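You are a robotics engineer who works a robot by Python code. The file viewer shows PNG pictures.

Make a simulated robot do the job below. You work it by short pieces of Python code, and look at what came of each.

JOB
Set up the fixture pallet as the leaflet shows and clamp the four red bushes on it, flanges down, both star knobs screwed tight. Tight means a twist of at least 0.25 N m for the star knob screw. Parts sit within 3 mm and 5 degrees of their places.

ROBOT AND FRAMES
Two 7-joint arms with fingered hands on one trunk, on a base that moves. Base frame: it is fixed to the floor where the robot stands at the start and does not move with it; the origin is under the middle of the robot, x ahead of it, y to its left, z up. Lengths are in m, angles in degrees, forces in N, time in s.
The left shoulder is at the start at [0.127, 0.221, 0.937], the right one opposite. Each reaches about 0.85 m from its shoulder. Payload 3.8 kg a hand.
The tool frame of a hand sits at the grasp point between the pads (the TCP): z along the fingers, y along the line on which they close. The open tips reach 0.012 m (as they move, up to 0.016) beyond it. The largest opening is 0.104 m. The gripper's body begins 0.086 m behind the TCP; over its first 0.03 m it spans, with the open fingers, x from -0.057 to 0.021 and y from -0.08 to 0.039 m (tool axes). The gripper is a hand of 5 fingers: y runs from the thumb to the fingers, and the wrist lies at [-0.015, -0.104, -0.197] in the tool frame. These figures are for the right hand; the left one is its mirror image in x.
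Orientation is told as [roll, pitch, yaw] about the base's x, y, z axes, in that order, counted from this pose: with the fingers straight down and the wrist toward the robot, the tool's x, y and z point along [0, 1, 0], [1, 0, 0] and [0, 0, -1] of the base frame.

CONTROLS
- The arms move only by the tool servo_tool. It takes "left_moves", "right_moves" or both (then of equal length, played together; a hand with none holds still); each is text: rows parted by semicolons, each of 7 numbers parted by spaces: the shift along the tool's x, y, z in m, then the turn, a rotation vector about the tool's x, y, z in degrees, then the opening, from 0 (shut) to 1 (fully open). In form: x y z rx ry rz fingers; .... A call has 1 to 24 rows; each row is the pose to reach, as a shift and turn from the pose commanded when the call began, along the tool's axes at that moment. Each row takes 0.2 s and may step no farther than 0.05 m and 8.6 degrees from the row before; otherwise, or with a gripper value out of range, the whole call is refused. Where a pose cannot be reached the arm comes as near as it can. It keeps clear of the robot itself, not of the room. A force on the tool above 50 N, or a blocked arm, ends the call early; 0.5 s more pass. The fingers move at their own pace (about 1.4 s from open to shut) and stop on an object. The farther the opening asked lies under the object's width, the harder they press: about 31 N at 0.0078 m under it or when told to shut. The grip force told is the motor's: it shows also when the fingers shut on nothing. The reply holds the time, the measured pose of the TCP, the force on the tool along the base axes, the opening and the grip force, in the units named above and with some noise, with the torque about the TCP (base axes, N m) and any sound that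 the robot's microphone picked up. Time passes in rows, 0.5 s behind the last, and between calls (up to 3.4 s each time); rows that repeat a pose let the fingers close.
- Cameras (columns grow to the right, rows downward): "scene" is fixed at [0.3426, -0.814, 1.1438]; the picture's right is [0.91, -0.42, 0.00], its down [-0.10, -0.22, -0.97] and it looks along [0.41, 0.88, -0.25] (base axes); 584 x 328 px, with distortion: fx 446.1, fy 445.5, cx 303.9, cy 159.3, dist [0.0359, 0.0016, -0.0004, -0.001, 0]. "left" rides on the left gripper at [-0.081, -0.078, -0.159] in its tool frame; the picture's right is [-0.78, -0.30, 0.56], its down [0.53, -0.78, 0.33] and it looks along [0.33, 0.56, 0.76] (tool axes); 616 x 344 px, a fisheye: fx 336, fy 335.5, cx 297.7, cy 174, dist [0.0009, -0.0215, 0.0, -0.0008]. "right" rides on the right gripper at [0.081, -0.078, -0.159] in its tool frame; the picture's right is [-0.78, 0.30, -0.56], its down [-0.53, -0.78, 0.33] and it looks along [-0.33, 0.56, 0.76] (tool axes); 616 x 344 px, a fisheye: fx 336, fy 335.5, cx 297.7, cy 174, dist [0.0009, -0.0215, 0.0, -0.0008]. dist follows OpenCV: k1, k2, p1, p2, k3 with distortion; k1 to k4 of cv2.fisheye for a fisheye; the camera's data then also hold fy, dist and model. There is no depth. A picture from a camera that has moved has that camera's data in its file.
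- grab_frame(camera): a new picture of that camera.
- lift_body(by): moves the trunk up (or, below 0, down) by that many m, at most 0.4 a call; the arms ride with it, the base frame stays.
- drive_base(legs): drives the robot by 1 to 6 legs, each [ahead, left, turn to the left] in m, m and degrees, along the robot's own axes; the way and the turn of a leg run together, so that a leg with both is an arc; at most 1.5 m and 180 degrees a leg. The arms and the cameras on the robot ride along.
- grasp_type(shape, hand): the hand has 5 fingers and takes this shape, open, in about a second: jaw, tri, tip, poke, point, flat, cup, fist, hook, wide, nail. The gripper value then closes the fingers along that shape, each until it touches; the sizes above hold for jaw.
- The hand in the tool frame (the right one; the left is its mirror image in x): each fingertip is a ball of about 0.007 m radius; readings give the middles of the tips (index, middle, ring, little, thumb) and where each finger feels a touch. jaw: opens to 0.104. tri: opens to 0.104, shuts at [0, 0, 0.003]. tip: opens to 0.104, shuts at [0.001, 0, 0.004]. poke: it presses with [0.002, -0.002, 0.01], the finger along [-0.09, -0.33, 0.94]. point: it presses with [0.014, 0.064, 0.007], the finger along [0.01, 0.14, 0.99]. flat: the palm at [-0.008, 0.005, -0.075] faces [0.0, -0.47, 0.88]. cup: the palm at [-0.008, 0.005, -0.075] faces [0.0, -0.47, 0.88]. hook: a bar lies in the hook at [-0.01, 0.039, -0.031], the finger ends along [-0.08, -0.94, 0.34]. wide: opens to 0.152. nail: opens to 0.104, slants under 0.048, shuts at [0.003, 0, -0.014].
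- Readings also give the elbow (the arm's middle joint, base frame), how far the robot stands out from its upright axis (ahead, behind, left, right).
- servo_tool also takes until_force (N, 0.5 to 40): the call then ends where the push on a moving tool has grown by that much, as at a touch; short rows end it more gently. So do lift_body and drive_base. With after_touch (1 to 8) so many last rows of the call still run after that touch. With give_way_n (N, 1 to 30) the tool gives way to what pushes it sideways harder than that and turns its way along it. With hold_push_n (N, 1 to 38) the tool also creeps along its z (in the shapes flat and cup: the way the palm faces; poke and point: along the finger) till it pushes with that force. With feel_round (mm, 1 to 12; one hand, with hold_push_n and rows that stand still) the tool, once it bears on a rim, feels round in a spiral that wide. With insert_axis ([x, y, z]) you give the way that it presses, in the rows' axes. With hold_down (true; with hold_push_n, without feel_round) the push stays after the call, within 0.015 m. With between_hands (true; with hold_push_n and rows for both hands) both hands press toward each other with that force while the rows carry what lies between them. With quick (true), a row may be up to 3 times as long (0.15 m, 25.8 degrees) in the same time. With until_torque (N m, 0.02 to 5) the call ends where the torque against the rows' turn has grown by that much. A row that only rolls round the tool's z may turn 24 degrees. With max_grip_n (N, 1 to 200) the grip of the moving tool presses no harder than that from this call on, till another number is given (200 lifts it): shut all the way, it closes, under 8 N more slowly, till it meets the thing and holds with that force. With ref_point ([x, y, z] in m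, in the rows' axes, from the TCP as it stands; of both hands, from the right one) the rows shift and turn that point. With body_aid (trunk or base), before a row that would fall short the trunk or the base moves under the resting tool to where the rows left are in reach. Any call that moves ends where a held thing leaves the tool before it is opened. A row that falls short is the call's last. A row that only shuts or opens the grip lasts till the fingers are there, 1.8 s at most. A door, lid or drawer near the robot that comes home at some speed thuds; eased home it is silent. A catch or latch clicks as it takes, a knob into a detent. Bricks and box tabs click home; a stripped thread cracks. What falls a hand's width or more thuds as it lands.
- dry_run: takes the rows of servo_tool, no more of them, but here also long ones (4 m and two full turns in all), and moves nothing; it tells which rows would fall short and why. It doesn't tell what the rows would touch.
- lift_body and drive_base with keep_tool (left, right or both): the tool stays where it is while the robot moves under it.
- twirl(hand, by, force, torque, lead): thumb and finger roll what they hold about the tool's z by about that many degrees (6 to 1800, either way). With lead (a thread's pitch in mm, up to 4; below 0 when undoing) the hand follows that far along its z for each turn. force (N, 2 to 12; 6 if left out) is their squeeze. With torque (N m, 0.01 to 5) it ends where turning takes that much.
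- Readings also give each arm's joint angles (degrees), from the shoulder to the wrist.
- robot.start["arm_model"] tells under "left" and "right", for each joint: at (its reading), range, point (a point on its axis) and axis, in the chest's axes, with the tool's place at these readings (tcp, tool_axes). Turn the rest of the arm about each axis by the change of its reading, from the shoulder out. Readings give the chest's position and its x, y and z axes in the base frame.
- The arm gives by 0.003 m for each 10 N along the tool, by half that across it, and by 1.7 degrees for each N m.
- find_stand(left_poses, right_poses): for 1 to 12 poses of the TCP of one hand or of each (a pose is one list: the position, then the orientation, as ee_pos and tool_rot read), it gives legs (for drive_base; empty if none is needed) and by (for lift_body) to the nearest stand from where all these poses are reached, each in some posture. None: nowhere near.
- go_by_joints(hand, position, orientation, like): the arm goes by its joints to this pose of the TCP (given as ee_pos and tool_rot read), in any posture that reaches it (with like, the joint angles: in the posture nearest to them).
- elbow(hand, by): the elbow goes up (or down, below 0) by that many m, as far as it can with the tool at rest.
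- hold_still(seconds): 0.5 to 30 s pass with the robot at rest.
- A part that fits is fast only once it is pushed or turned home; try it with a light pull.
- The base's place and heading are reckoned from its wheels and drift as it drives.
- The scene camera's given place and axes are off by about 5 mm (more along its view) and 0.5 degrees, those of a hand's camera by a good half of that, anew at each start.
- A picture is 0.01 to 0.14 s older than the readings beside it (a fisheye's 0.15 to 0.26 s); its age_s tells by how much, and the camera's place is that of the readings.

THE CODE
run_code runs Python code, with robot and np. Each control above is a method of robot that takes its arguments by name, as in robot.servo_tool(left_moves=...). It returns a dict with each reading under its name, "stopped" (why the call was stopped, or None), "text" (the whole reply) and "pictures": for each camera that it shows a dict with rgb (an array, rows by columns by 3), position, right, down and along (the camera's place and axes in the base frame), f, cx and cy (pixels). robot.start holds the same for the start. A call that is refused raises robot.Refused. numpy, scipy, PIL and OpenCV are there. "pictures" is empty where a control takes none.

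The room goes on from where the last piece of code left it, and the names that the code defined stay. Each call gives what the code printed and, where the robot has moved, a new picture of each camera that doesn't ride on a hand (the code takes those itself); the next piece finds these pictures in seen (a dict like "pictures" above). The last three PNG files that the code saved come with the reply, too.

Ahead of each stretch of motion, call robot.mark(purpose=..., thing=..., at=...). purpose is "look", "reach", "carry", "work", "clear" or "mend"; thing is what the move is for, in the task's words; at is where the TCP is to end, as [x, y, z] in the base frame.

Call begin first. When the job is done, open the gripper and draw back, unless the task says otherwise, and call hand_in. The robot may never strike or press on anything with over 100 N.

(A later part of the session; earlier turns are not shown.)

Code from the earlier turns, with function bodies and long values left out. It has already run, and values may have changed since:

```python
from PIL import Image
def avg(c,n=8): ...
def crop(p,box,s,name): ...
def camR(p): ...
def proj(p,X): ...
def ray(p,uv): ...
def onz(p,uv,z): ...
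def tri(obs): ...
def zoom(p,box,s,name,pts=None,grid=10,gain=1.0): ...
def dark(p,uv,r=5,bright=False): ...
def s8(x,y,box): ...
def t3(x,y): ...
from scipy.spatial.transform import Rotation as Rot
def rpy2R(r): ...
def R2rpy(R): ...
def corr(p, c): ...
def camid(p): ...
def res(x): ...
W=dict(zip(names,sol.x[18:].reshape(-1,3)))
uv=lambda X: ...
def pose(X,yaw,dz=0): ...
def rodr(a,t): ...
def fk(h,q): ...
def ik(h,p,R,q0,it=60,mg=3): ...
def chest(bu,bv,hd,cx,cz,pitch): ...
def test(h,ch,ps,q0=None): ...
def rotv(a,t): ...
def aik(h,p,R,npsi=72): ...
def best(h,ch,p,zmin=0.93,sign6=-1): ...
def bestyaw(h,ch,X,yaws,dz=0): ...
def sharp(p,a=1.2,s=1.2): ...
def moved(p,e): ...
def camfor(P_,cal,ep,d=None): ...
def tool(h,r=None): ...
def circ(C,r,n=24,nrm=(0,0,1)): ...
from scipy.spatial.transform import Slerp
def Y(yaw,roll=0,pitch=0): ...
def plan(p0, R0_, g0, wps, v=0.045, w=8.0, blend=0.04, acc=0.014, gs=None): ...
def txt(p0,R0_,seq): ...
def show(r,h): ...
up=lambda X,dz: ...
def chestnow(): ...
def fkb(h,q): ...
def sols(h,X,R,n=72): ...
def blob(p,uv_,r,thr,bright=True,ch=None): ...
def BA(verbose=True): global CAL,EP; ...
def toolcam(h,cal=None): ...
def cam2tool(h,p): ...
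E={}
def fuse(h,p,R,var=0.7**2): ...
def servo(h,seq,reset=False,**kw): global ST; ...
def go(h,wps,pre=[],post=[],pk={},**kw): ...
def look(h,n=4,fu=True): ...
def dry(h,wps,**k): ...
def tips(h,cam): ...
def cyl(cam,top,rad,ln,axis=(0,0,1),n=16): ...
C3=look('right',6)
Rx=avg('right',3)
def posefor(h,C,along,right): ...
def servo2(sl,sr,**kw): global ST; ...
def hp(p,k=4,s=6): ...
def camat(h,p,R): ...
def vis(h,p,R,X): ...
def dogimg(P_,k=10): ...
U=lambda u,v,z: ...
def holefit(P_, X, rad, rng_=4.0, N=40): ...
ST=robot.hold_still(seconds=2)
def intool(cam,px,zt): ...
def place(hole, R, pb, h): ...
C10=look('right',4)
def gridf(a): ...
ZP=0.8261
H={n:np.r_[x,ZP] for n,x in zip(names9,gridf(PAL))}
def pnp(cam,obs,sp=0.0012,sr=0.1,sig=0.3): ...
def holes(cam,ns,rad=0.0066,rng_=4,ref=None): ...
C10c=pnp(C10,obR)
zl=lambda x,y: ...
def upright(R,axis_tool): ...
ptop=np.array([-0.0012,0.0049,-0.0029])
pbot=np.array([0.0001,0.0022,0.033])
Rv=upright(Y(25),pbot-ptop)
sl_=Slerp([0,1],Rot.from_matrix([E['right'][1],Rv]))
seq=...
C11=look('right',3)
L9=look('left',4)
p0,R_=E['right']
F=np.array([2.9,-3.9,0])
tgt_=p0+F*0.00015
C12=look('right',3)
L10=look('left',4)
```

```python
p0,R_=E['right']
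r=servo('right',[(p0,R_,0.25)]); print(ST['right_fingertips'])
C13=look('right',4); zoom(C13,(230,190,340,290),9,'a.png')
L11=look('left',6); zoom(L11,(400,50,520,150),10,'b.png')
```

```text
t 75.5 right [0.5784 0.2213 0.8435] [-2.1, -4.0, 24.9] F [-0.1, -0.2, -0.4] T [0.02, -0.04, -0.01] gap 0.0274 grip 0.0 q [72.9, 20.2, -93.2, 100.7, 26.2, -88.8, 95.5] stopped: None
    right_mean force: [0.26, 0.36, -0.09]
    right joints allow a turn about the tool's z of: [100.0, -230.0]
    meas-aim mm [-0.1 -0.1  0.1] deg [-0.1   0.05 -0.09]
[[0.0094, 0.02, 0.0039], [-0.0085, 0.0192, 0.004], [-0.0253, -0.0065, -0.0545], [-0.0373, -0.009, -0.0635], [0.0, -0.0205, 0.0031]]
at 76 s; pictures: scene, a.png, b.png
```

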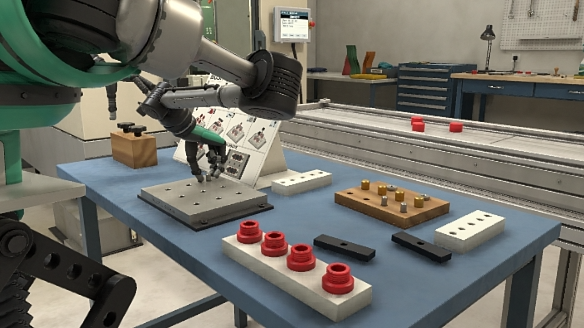

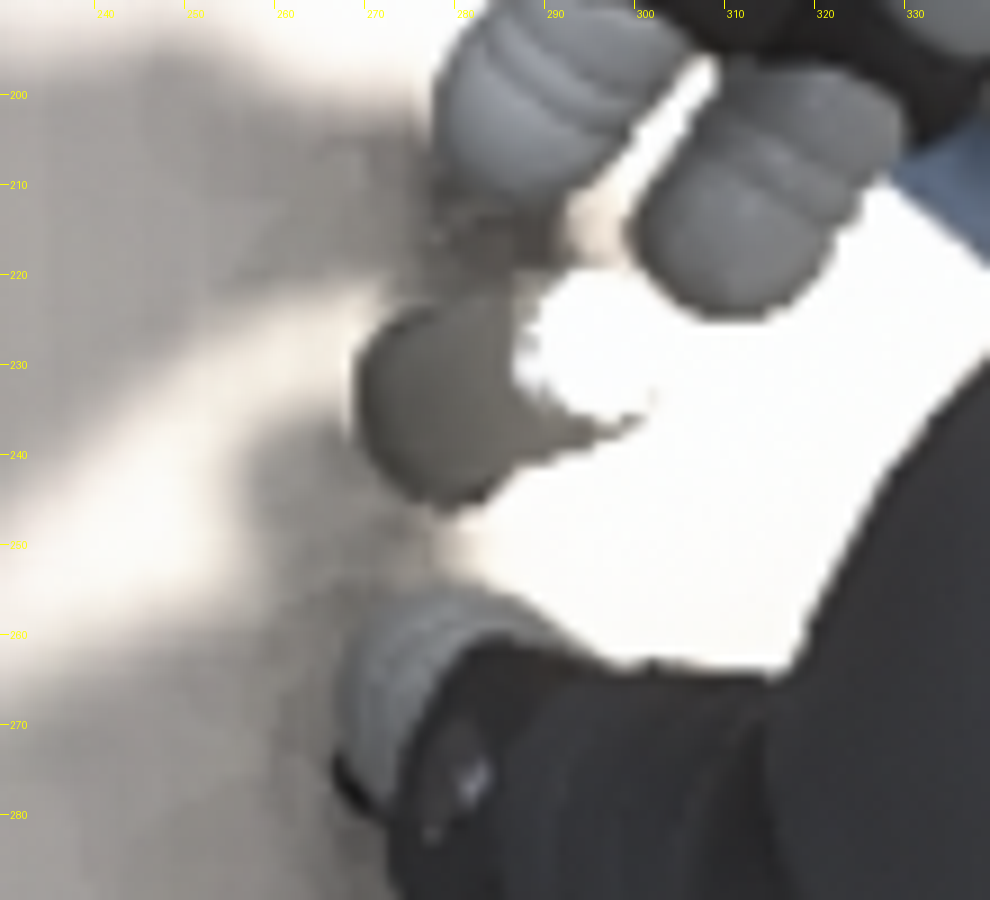

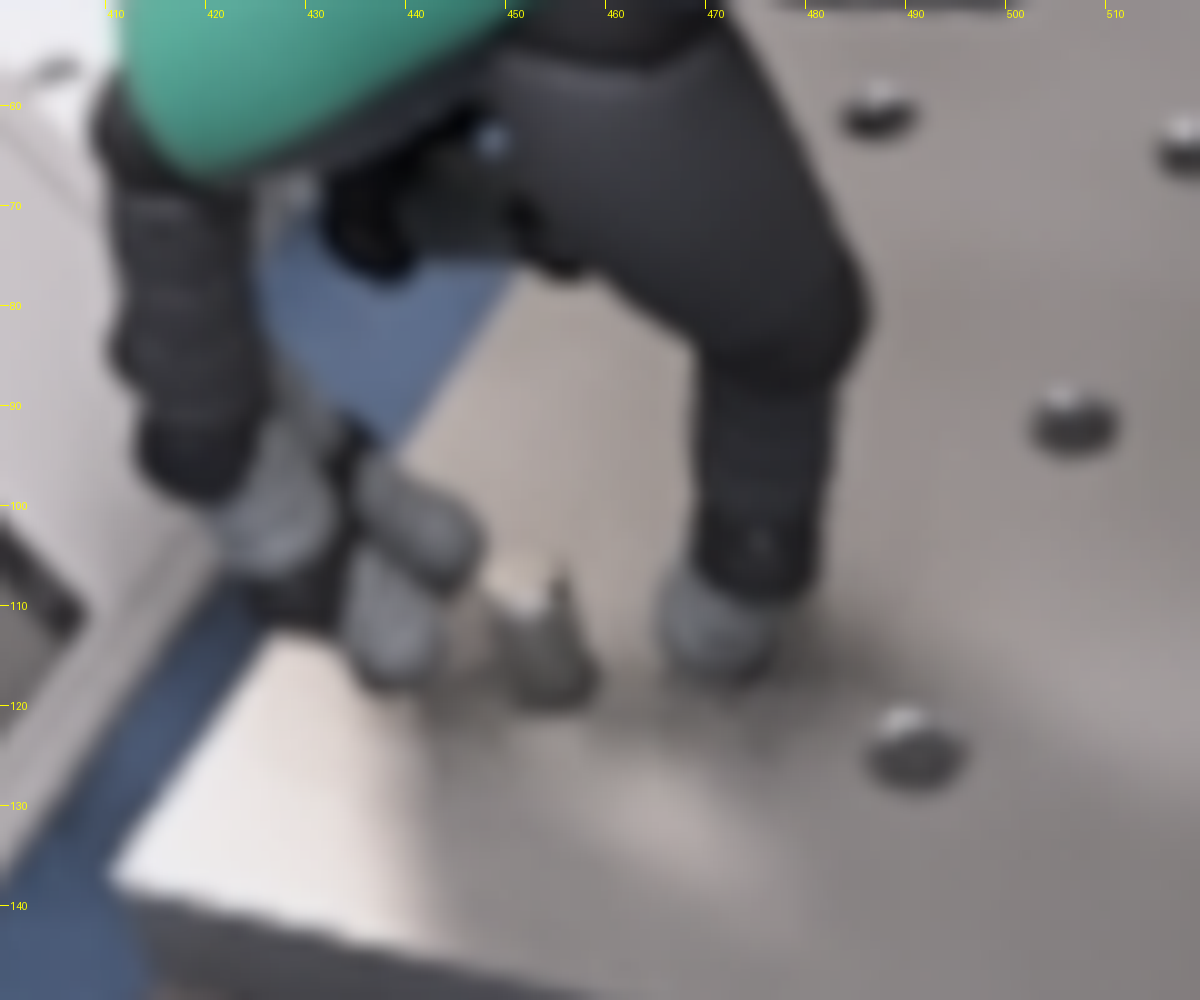

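```python
def height(cam,pxbase,pxtop,z0):
    B_=onz(cam,pxbase,z0)[0]; hs_=np.linspace(0,0.08,801); e=np.linalg.norm(proj(cam,B_+np.outer(hs_,[0,0,1]))-pxtop,axis=1); return B_,hs_[e.argmin()],e.min()
print(height(C13,(278.3,234.6),(296.3,227.5),ZP))
p0,R_=E['right']; p0=p0+np.array([0.0012,0.0006,0])
robot.mark(purpose="work",thing="steel dowel pin 2 (press home)",at=[float(x) for x in up(p0,-0.002)])
r=servo('right',[(p0,R_,0.25),(p0,R_,0.0)],max_grip_n=16)
C14=look('right',2); z0=E['right'][0][2]
p0,R_=E['right']
r=servo('right',[(up(p0,-z),R_,0) for z in (0.002,0.004,0.006,0.008,0.010,0.011)],reset=True,until_force=25); print(ST['right_fingertips'])
C15=look('right',2); zoom(C14,(230,190,340,290),7,'a.png'); zoom(C15,(230,190,340,290),7,'b.png')
L12=look('left',4); zoom(L12,(400,50,520,150),10,'c.png')
```

```text
(array([0.5829, 0.2239, 0.8261]), np.float64(0.0184), np.float64(0.2748770050563586))
t 77.2 right [0.5803 0.2213 0.8436] [-2.1, -4.0, 24.9] F [1.1, -0.6, 0.4] T [-0.02, -0.01, 0.03] gap 0.0033 grip 10.6 q [72.8, 20.1, -93.1, 100.4, 26.2, -88.6, 95.3] stopped: None
    right_touch: [[0.005, 0.0058, 0.0035], [-0.0037, 0.0026, 0.0026], -, -, [0.0001, -0.0039, 0.0029]]
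    right joints allow a turn about the tool's z of: [100.0, -220.0]
    meas-aim mm [ 0.8 -0.5  0.1] deg [-0.06  0.06 -0.06]
t 78.9 right [0.5791 0.2217 0.8393] [-1.8, -4.4, 24.8] F [-2.7, -2.9, 15.4] T [0.03, 0.01, 0.0] gap 0.0007 grip 16.2 q [72.3, 19.9, -93.2, 99.9, 25.3, -88.1, 95.6] stopped: None
    right_touch: [[0.0067, 0.0046, 0.0033], [-0.0049, 0.0025, 0.0008], -, -, [-0.0003, -0.0048, 0.0034]]
    right joints allow a turn about the tool's z of: [110.0, -200.0]
    meas-aim mm [-0.9 -0.2  6.9] deg [ 0.38 -0.2  -0.1 ]
[[0.0097, 0.0076, 0.0049], [-0.0083, 0.0008, 0.002], [-0.0251, -0.0044, -0.0656], [-0.0372, -0.0051, -0.0709], [-0.0011, -0.0073, 0.0023]]
at 79 s; pictures: scene, a.png, b.png, c.png
```

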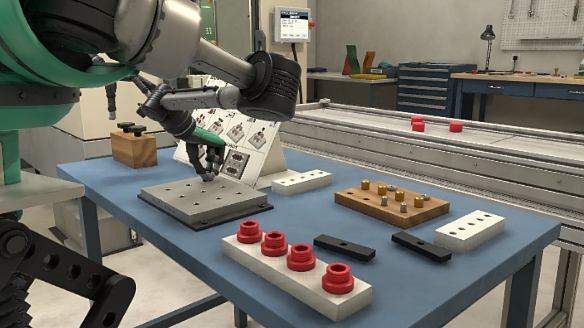

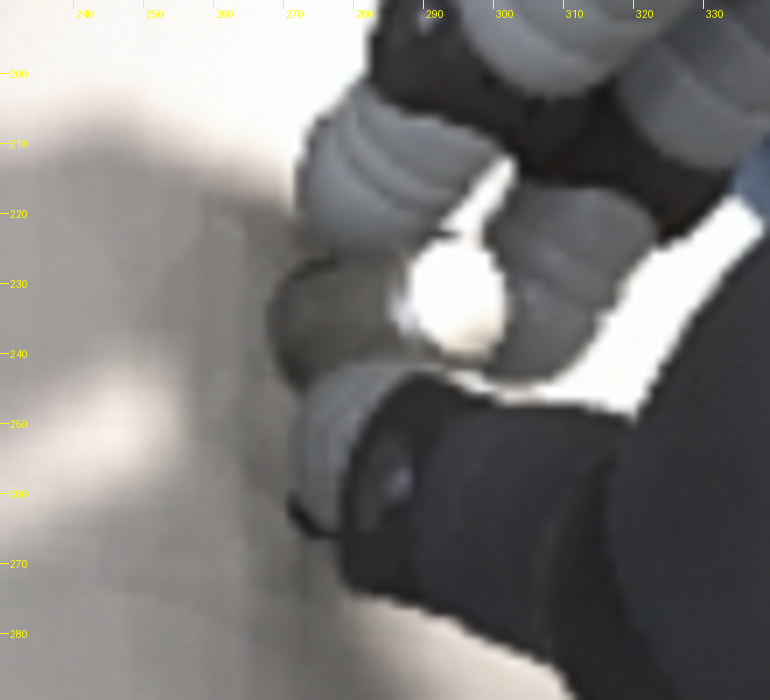

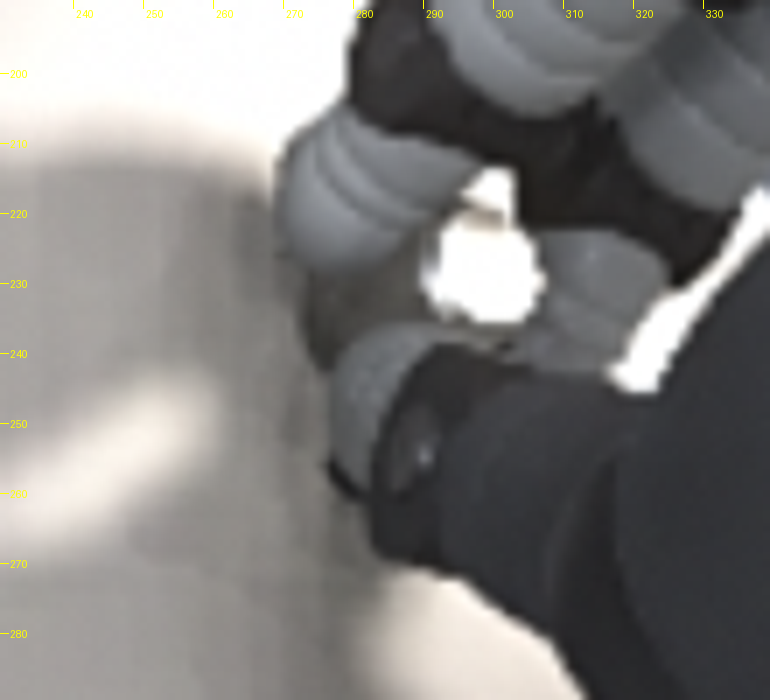

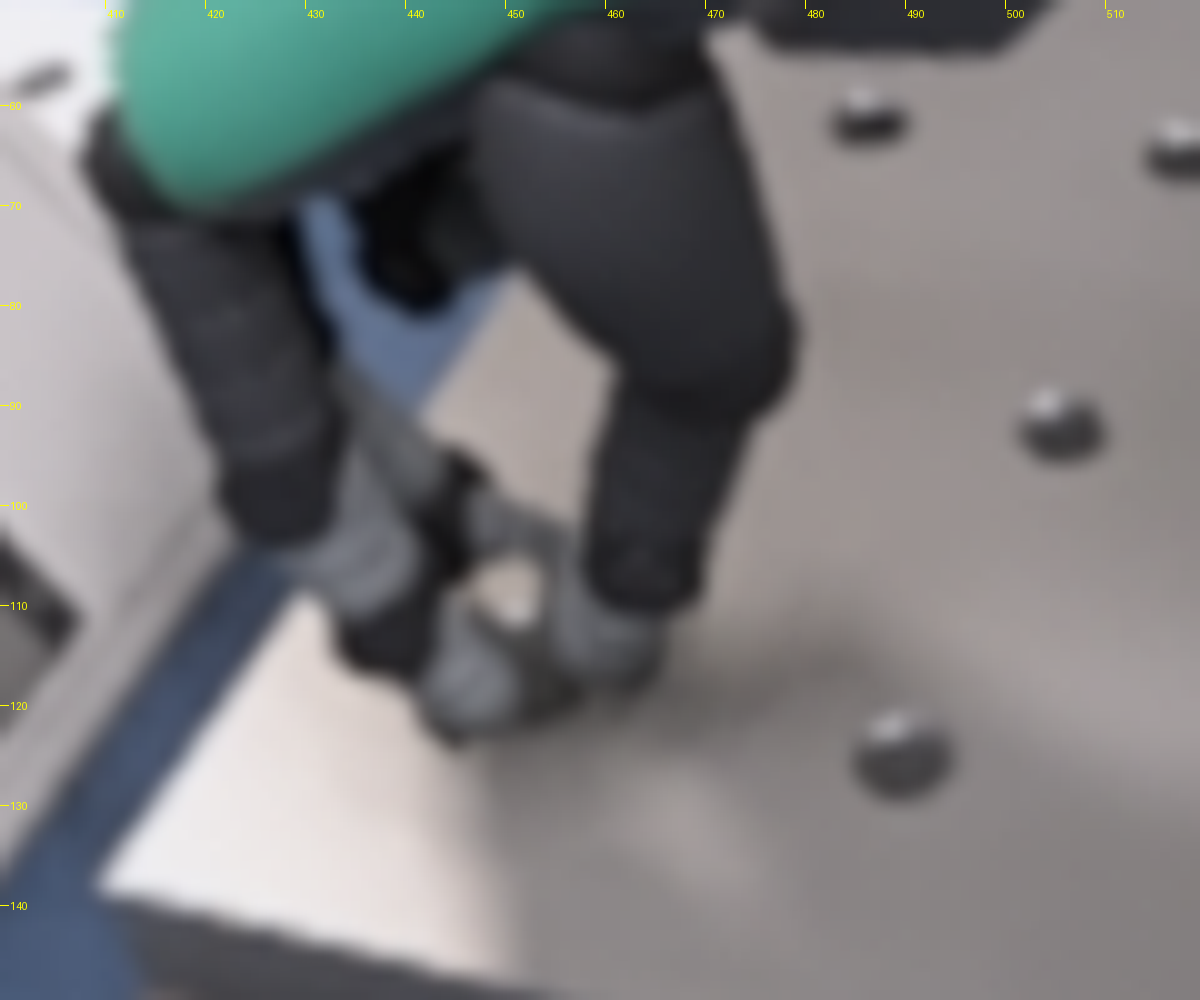

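```python
ims=[]
for dd in (0.016,0.018,0.020,0.022):
    pts=list(proj(C10c,circ(up(H['h12'],-dd),.0062,30)))
    ims.append(np.array(zoom(C10c,(195,297,235,330),11,'a.png',pts=pts,gain=2.0,grid=0)))
Image.fromarray(np.hstack(ims)).save('a.png')
```

```text
at 79 s; pictures: a.png
```

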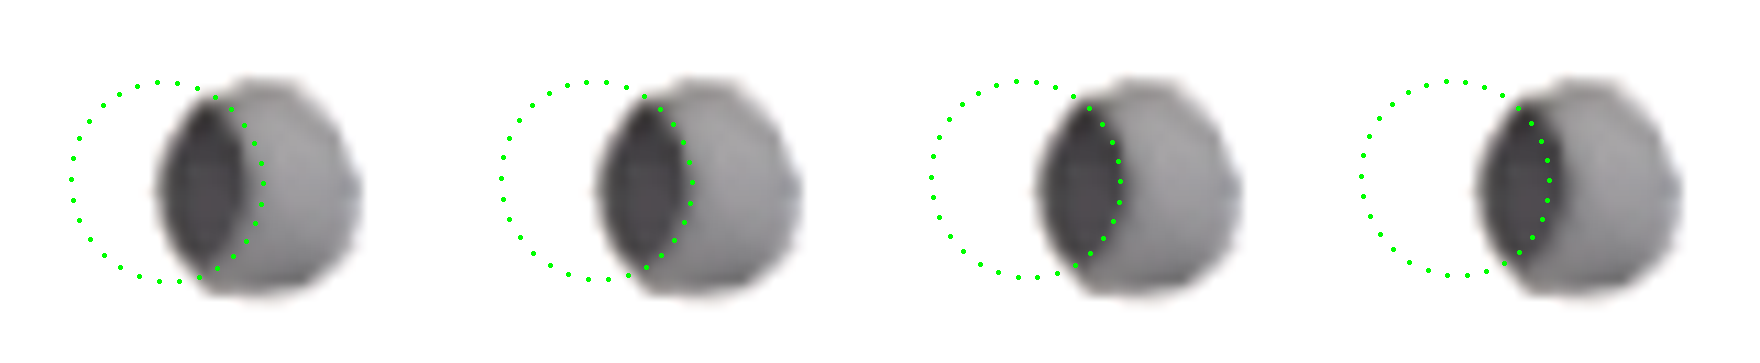

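```python
d=dict(C3); d['rgb']=128+5*(C3['rgb']-Rx['rgb'])
for a,b in [((115.3,145.3),(148.3,186.0)),((1.5,234.5),(31.5,287.5))]:
    e=onz(C3,[a,b],0.8065); print(np.linalg.norm(e[0]-e[1]))
e=onz(C3,[(115.3,145.3),(148.3,186.0)],0.8065); ax=(e[1]-e[0])/np.linalg.norm(e[1]-e[0]); m=e.mean(0)
pts=list(proj(C3,circ(m+ax*.018,.005,16,ax)))+list(proj(C3,circ(m-ax*.018,.005,16,ax)))
zoom(d,(95,130,170,200),14,'a.png',pts=pts)
B_,hh,_=height(C13,(278.3,234.6),(296.3,227.5),ZP)
zoom(C13,(260,210,315,255),20,'b.png',pts=list(proj(C13,circ(B_,.0065,24)))+list(proj(C13,circ(up(B_,.018),.005,24))))
```

```text
0.03746279491254994
0.03804748082296489
at 79 s; pictures: a.png, b.png
```

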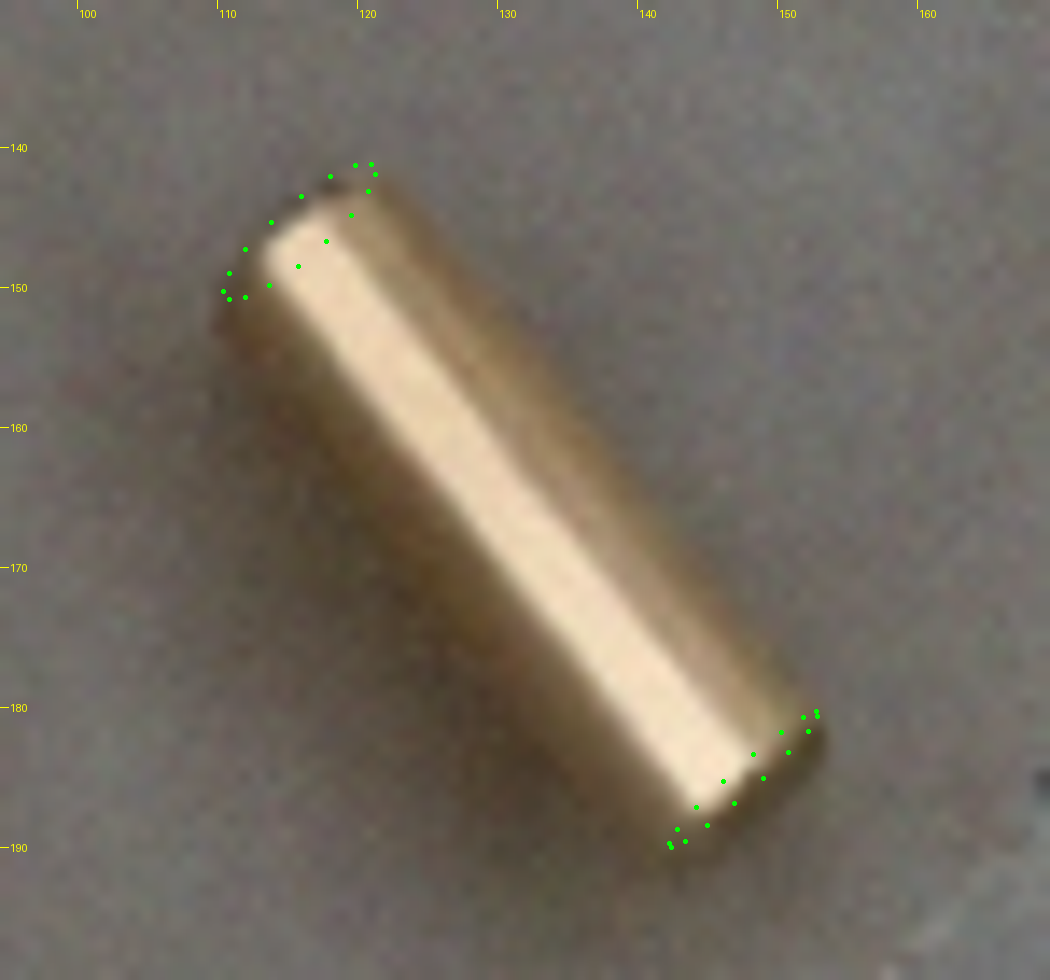

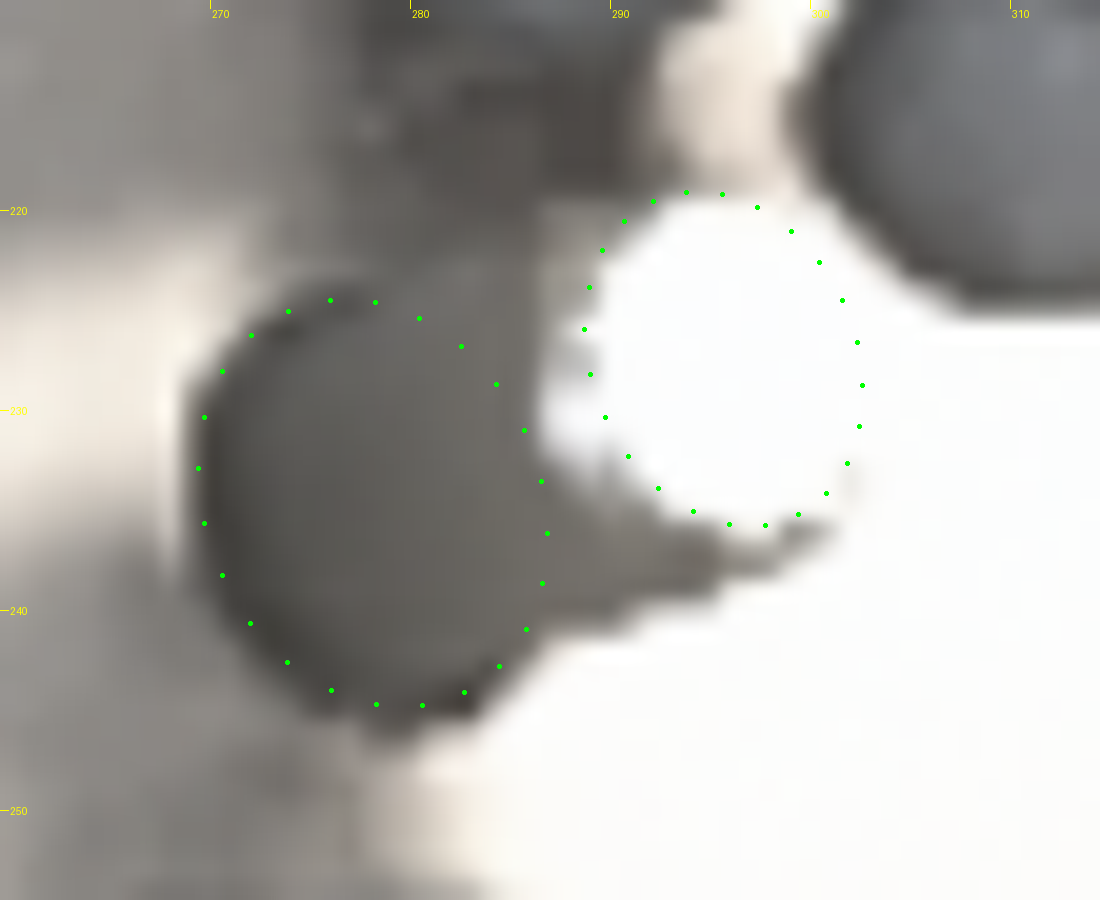

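```python
p0,R_=E['right']; F=np.array([-2.7,-2.9,0]); tgt_=p0+F*0.00015
E['right']=(p0-np.array([-2.7*.00015,-2.9*.00015,0.006]),R_)
robot.mark(purpose="work",thing="steel dowel pin 2 (light pull)",at=[float(x) for x in up(p0,0.003)])
r=servo('right',[(up(tgt_,z),R_,0) for z in (-0.003,0.0,0.002,0.004,0.004,0.004)],reset=True); print(ST['right_fingertips'])
C12=look('right',3); zoom(C12,(230,190,340,290),8,'a.png')
```

```text
t 80.6 right [0.5797 0.221  0.8416] [-2.0, -4.1, 24.9] F [-1.4, 0.3, -0.2] T [0.05, 0.02, 0.0] gap 0.0008 grip 16.3 q [72.4, 20.2, -92.9, 100.6, 25.8, -88.8, 95.2] stopped: None
    right_mean force: [-1.82, 1.11, 0.05]
    right_touch: [[0.007, 0.0065, 0.0051], [-0.0041, 0.004, 0.0007], -, -, [0.0008, -0.0021, 0.0024]]
    right joints allow a turn about the tool's z of: [100.0, -230.0]
    meas-aim mm [ 0.8 -0.7 -1.7] deg [-0.37  0.19  0.07]
[[0.0107, 0.0077, 0.0055], [-0.009, 0.0029, 0.0028], [-0.0253, -0.0034, -0.0651], [-0.0372, -0.0051, -0.0709], [0.0005, -0.0063, 0.002]]
at 81 s; pictures: scene, a.png
```

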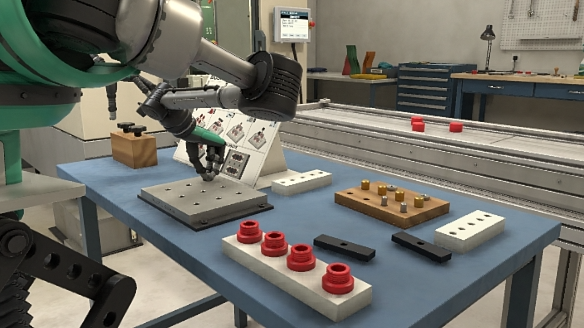

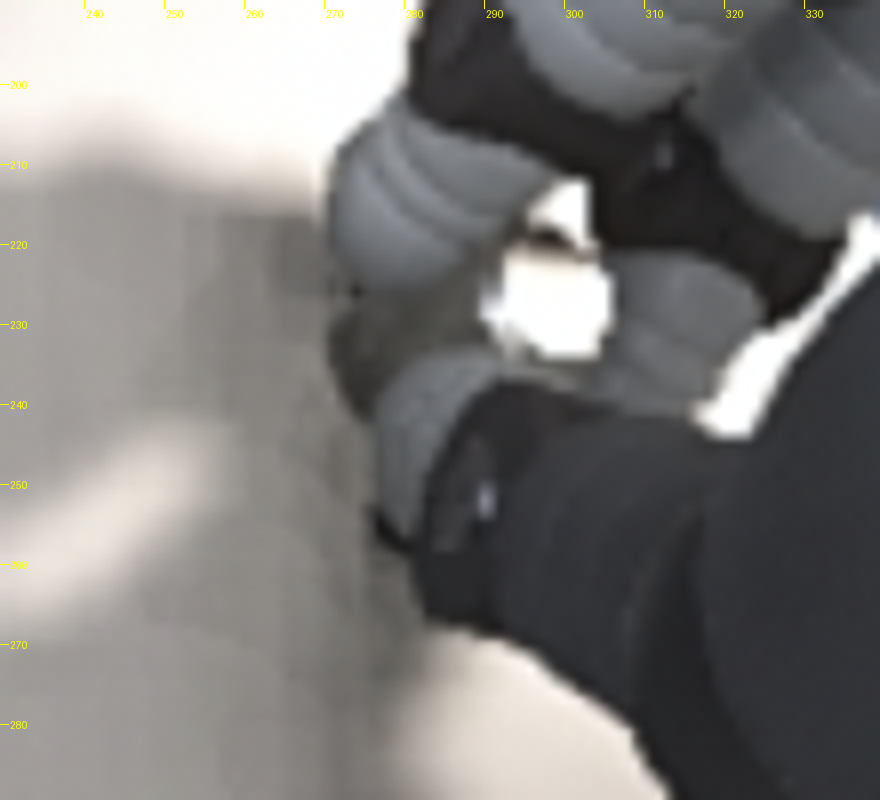

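```python
p0,R_=E['right']; D=np.r_[B_[:2],0]*0.5+np.r_[H['h22'][:2],0]*0.5-np.array([0.0005,0,0]); print(D)
tp=np.array([0.0,-0.0215,0.0])
pp=D-Y(25)@tp; 
robot.mark(purpose="work",thing="steel dowel pin 2 (press home)",at=[float(pp[0]),float(pp[1]),0.856])
pre=[(up(p0,-0.002),R_,0),(up(p0,-0.002),R_,0.25)]
go('right',[(up(p0,0.026),Y(25),None),(up(pp,0.868),None,None),(up(pp,0.862),None,None)],pre=pre,pk=dict(blend=0.008))
L12=look('left',4); zoom(L12,(400,50,520,150),8,'a.png')
p0,R_=E['right']
r=servo('right',[(up(p0,-z),R_,0.25) for z in np.arange(0.003,0.028,0.003)],reset=True,until_force=35); print(ST['right_fingertips'])
L13=look('left',4); zoom(L13,(400,50,520,150),8,'b.png')
C12=look('right',3); zoom(C12,(230,200,340,310),8,'c.png')
```

```text
[0.5831 0.2239 0.    ]
t 83.1 right [0.6039 0.2324 0.8631] [-0.3, -0.2, 25.0] F [-0.5, 1.2, 0.8] T [0.04, -0.01, 0.0] gap 0.0255 grip 0.0 q [74.6, 21.2, -88.8, 96.9, 32.6, -85.2, 89.7] stopped: None
    right joints allow a turn about the tool's z of: [110.0, -160.0]
    meas-aim mm [ 1.3 -0.6  1.1] deg [-0.19 -0.31 -0.  ]
t 85.6 right [0.6033 0.2363 0.8582] [0.7, 0.5, 25.4] F [0.8, -0.4, 6.3] T [-0.09, 0.13, 0.02] gap 0.0245 grip 0.0 q [73.4, 21.0, -87.9, 95.8, 32.4, -83.8, 89.0] stopped: stopped in row 9 (right hand): the force on the tool changed by as much as was asked; the commanded pose now lies on the row's line, as far along as the tool got
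    right_touch: [-, -, -, -, [0.0021, -0.0252, 0.012]]
    right joints allow a turn about the tool's z of: [100.0, -160.0]
    stopped in row 9 (right hand): the force on the tool changed by as much as was asked; the commanded pose now lies on the row's line, as far along as the tool got
    meas-aim mm [ 0.2  3.5 22.8] deg [0.49 0.87 0.4 ]
[[0.008, 0.0206, 0.0038], [-0.0093, 0.0203, 0.0038], [-0.0248, -0.0071, -0.0561], [-0.0376, -0.008, -0.0625], [0.0018, -0.022, 0.0039]]
at 86 s; pictures: scene, a.png, b.png, c.png
```

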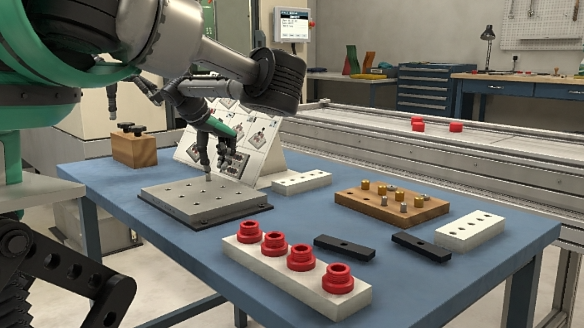

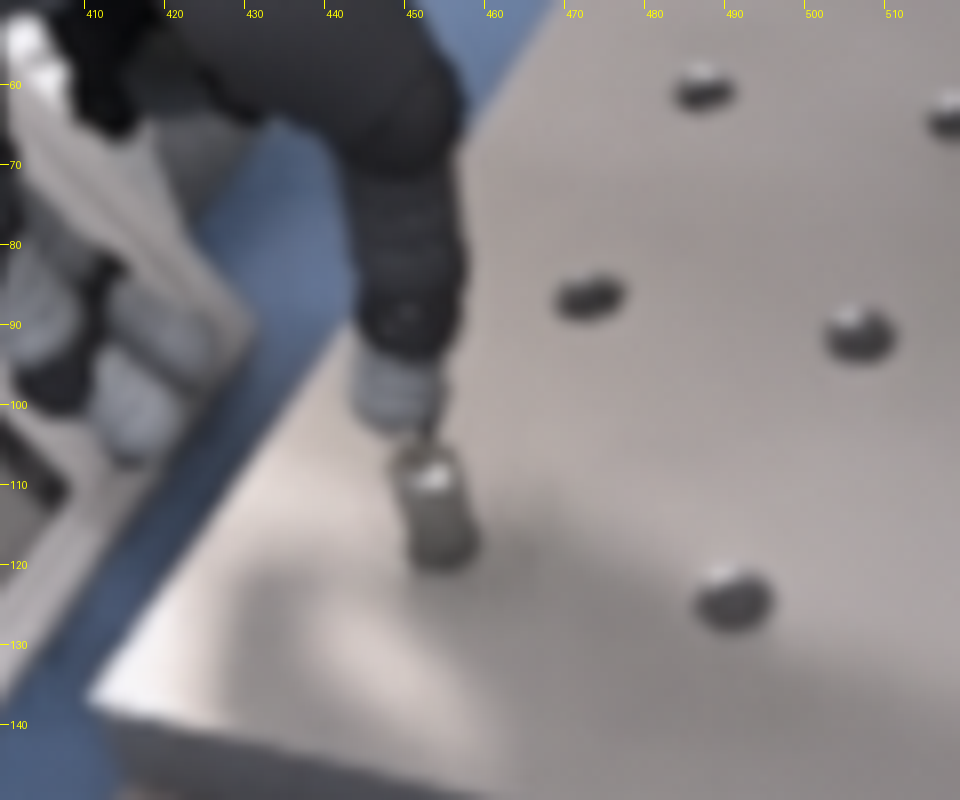

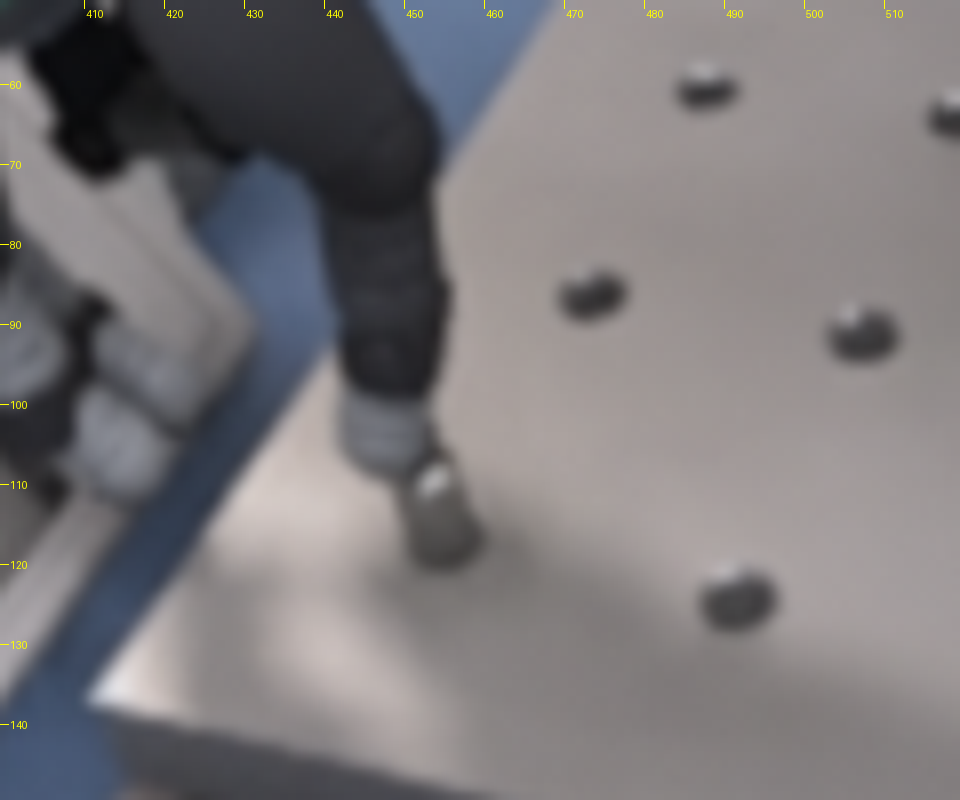

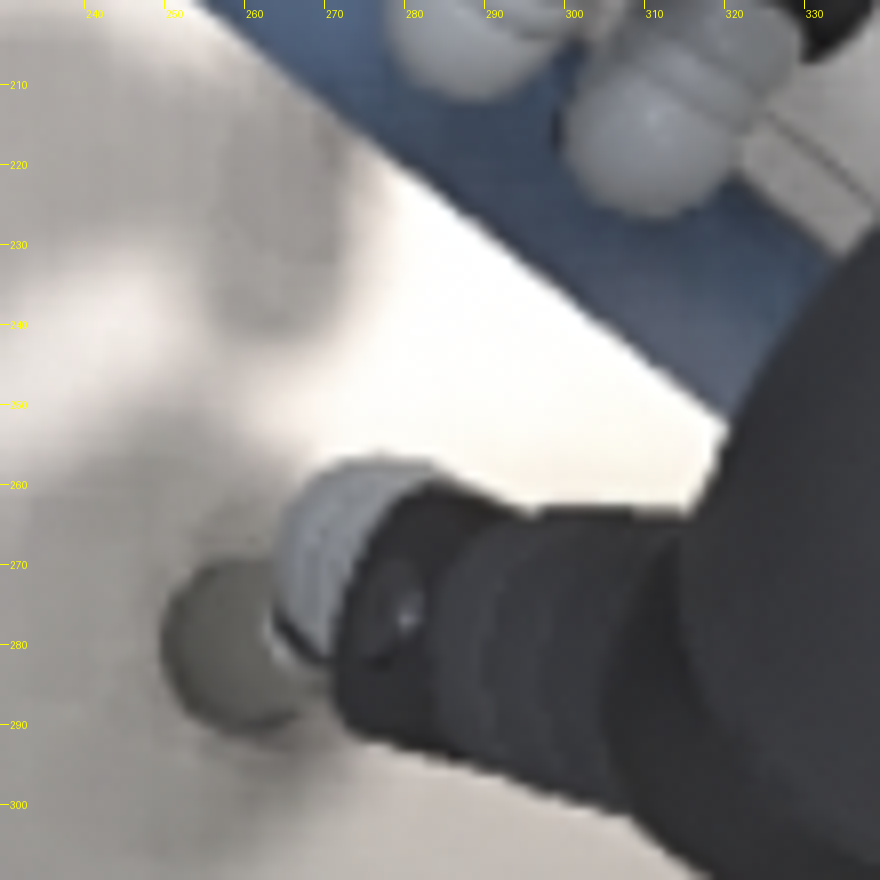

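```python
GO=np.array([0.0,0.003,0.0])
def over(X,R,h,o=GO): return up(X,h)-R@o
robot.mark(purpose="reach",thing="steel dowel pin 3",at=[float(x) for x in over(W['d2'],Y(25),-0.002)])
p0=E['right'][0]
go('right',[(up(p0,0.04),Y(25),0.3),(over(W['d2'],Y(25),0.06),None,None),(over(W['d2'],Y(25),0.025),None,None)])
C=look('right',4); px=blob(C,proj(C,W['d2'])[0],11,205); X=onz(C,px,W['d2'][2])[0]; print(px,(X-W['d2'])*1000)
zoom(C,(220,190,330,290),8,'a.png',pts=cyl(C,X,.005,.0195))
```

```text
t 88.9 right [ 0.8719 -0.0907  0.8619] [-0.2, 0.0, 24.9] F [0.0, 0.1, -0.3] T [-0.04, -0.01, 0.01] gap 0.0305 grip 0.0 q [69.4, 75.0, -81.3, 95.6, 54.5, -45.1, 46.3] stopped: None
    right joints allow a turn about the tool's z of: [140.0, -100.0]
    meas-aim mm [-0.3  0.3 -3. ] deg [-0.18 -0.08 -0.1 ]
[273.1403 237.465 ] [-1.2493  1.2771  0.    ]
at 89 s; pictures: scene, a.png
```

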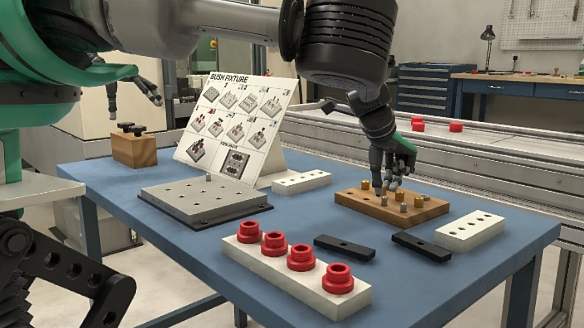

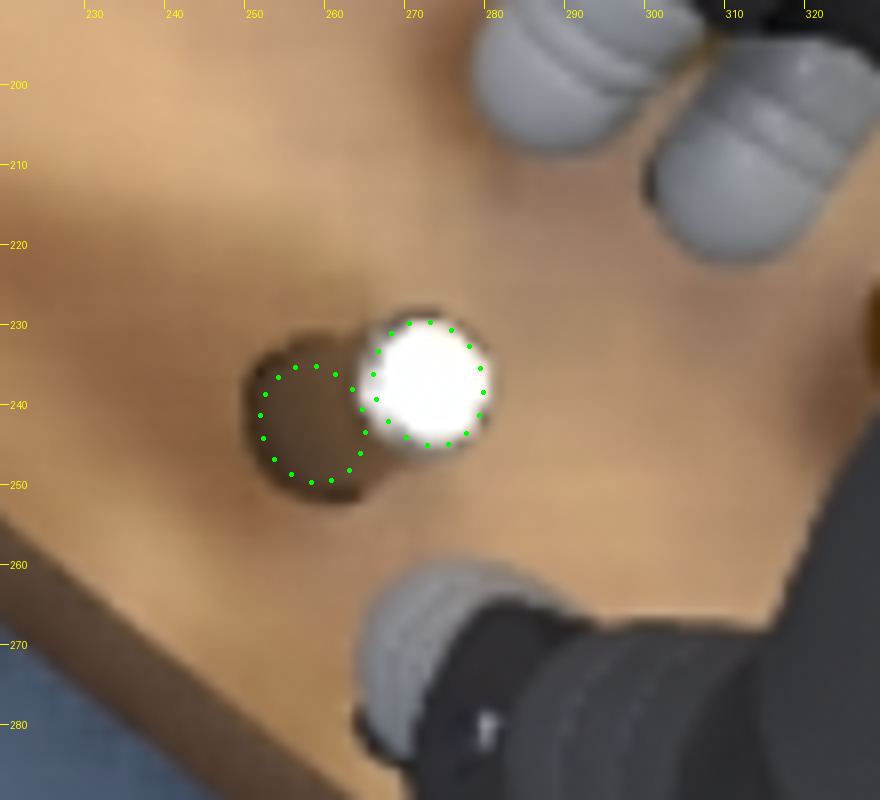

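```python
def pick(X,R,dz,g0,grip,o=GO):
    g=over(X,R,dz,o); seq=plan(*E['right'],g0,[(g,R,g0)],acc=0.007)+[(g,R,0.0)]
    servo('right',seq,max_grip_n=grip); print(ST['right_fingertips'])
X=W['d2']+0.7*(X-W['d2'])
pick(X,Y(25),-0.0025,0.3,10)
C=look('right',2); zoom(C,(240,190,330,280),7,'a.png',pts=cyl(C,X,.005,.0195))
ok='right_touch' in ST['text'] and ST['right_gripper_force']>6
def carry(hole,R,pb,h,lift=0.06,pre=(0.004,0.011,0.02),v=0.042):
    p0,R_=E['right']; tg=place(hole,R,pb,h); zt=max(p0[2]+lift,tg[2]+0.02)
    go('right',[(np.r_[p0[:2],zt],R_,None),(np.r_[tg[:2],zt],R,None),(tg,None,None)],pre=[(up(p0,z),R_,0) for z in pre],pk=dict(v=v,blend=0.03)); print(ST['right_fingertips'])
if ok:
    robot.mark(purpose="carry",thing="steel dowel pin 3",at=[float(x) for x in up(H['h02'],0.015)])
    pbot=np.array([0.0,0.0025,0.035])
    carry(H['h02'],Y(25),pbot,0.012)
    C=look('right',4); pe,Re=C['tool']
    zoom(C,(225,195,325,285),11,'b.png',pts=list(proj(C,circ(pe+Re@pbot,.005,16)))+list(proj(C,circ(H['h02'],.0068,16))))
    Lc=look('left',6); zoom(Lc,(470,60,570,160),10,'c.png',pts=proj(Lc,np.array(list(H.values()))))
```

```text
t 91.6 right [ 0.8719 -0.0892  0.8402] [-0.2, -0.1, 24.9] F [0.4, 1.6, 0.3] T [0.01, 0.01, 0.02] gap 0.0025 grip 10.6 q [67.0, 73.4, -82.0, 93.6, 51.9, -42.4, 48.4] stopped: None
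    right_touch: [[0.0051, 0.003, 0.0045], [-0.0048, 0.0052, 0.0058], -, -, [0.0002, -0.0036, 0.0023]]
    right joints allow a turn about the tool's z of: [140.0, -20.0]
    meas-aim mm [0.5 0.9 2.8] deg [-0.14 -0.18 -0.1 ]
[[0.0089, 0.0058, 0.0032], [-0.0084, 0.0082, 0.0041], [-0.0247, -0.0067, -0.0592], [-0.0358, -0.0067, -0.0658], [0.0, -0.0098, 0.0037]]
t 95.7 right [0.4819 0.1908 0.874 ] [0.0, 0.3, 25.1] F [0.3, 0.1, -0.4] T [-0.03, 0.0, -0.02] gap 0.0017 grip 10.2 q [70.6, 17.9, -90.9, 115.1, 29.2, -102.2, 102.6] stopped: None
    right_touch: [[0.0044, 0.0027, 0.0039], [-0.0063, 0.004, 0.0031], -, -, [-0.0008, -0.0041, 0.004]]
    right joints allow a turn about the tool's z of: [70.0, -260.0]
    meas-aim mm [-0.5 -2.2  0.9] deg [-0.13  0.27  0.1 ]
[[0.0089, 0.0058, 0.0032], [-0.0095, 0.0077, 0.0041], [-0.0252, -0.0052, -0.0652], [-0.0365, -0.0047, -0.0698], [0.0003, -0.009, 0.0028]]
at 96 s; pictures: scene, a.png, b.png, c.png
```

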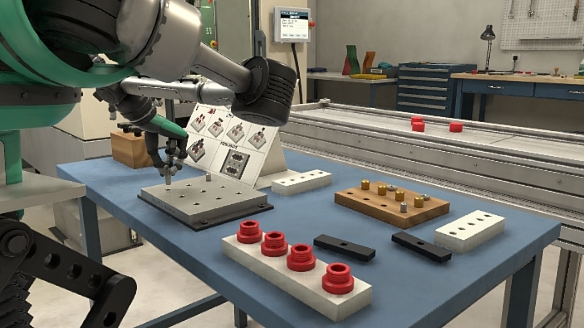

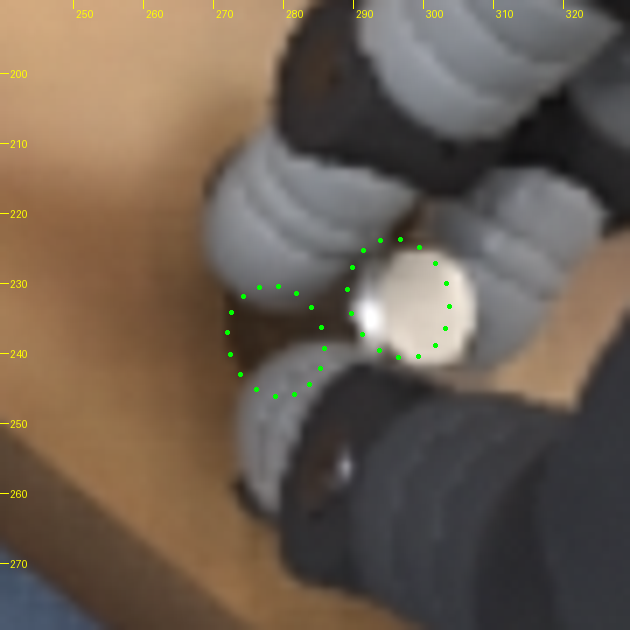

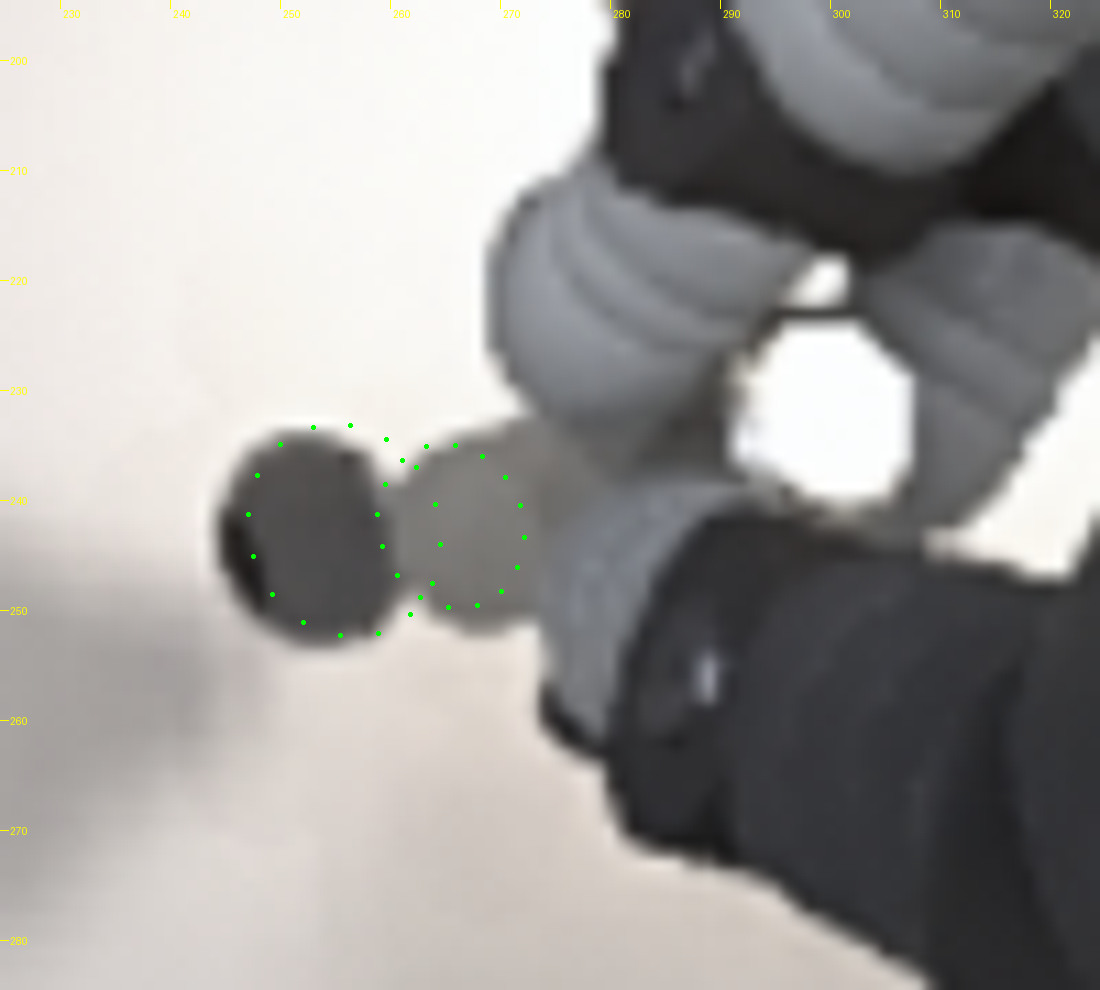

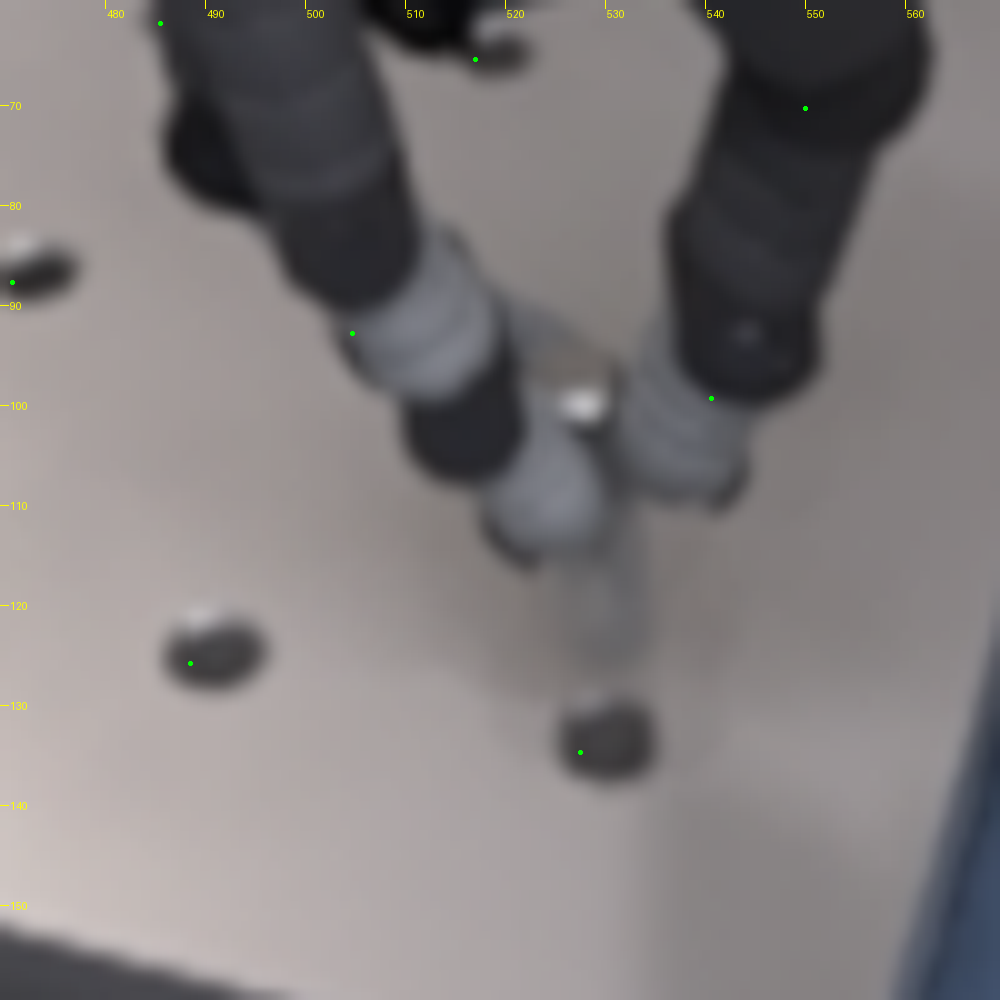

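```python
obR=holes(C,['h02','h12','h22']); Cc=pnp(C,obR)
zl=lambda x,y: np.array([470+x/10-.5,60+y/10-.5])
Lcc=pnp(Lc,[(H['h02'],zl(608,740)),(H['h12'],zl(216,650)),(H['h10'],zl(490,48))],sp=0.002,sr=0.2,sig=0.4)
pe,Re=Cc['tool']
for nm,a,b in [('top',(300.3,231.8),zl(568,368)),('bot',(267.3,243.2),zl(606,635))]:
    X,e=tri([(Cc,a),(Lcc,b)]); print(nm,X,'tool',Re.T@(X-pe),e)
print(intool(C,(300.3,231.8),-0.002),intool(C,(267.3,243.2),0.034))
```

```text
h02 [-2.   0.8] 6.8 0.16 40
   h12 [-3.1  0.6] 6.5 0.2 35
   h22 [-3.1  0.5] 7.0 0.25 37
pnp: tool shift mm [ 1.2 -0.4  1.9] rms px 0.2
pnp: tool shift mm [ 1.8  2.4 -0.3] rms px 0.23
top [0.4882 0.1899 0.8758] tool [-0.003   0.0042 -0.0002] [[-0.3, 0.2], [-0.1, -0.1]]
bot [0.4866 0.1902 0.8385] tool [-0.002  0.003  0.037] [[-0.5, 0.4], [-0.3, -0.2]]
[-0.0022  0.0035 -0.002 ] [-0.0009  0.0021  0.034 ]
at 96 s; pictures: none, as the robot has not moved
```

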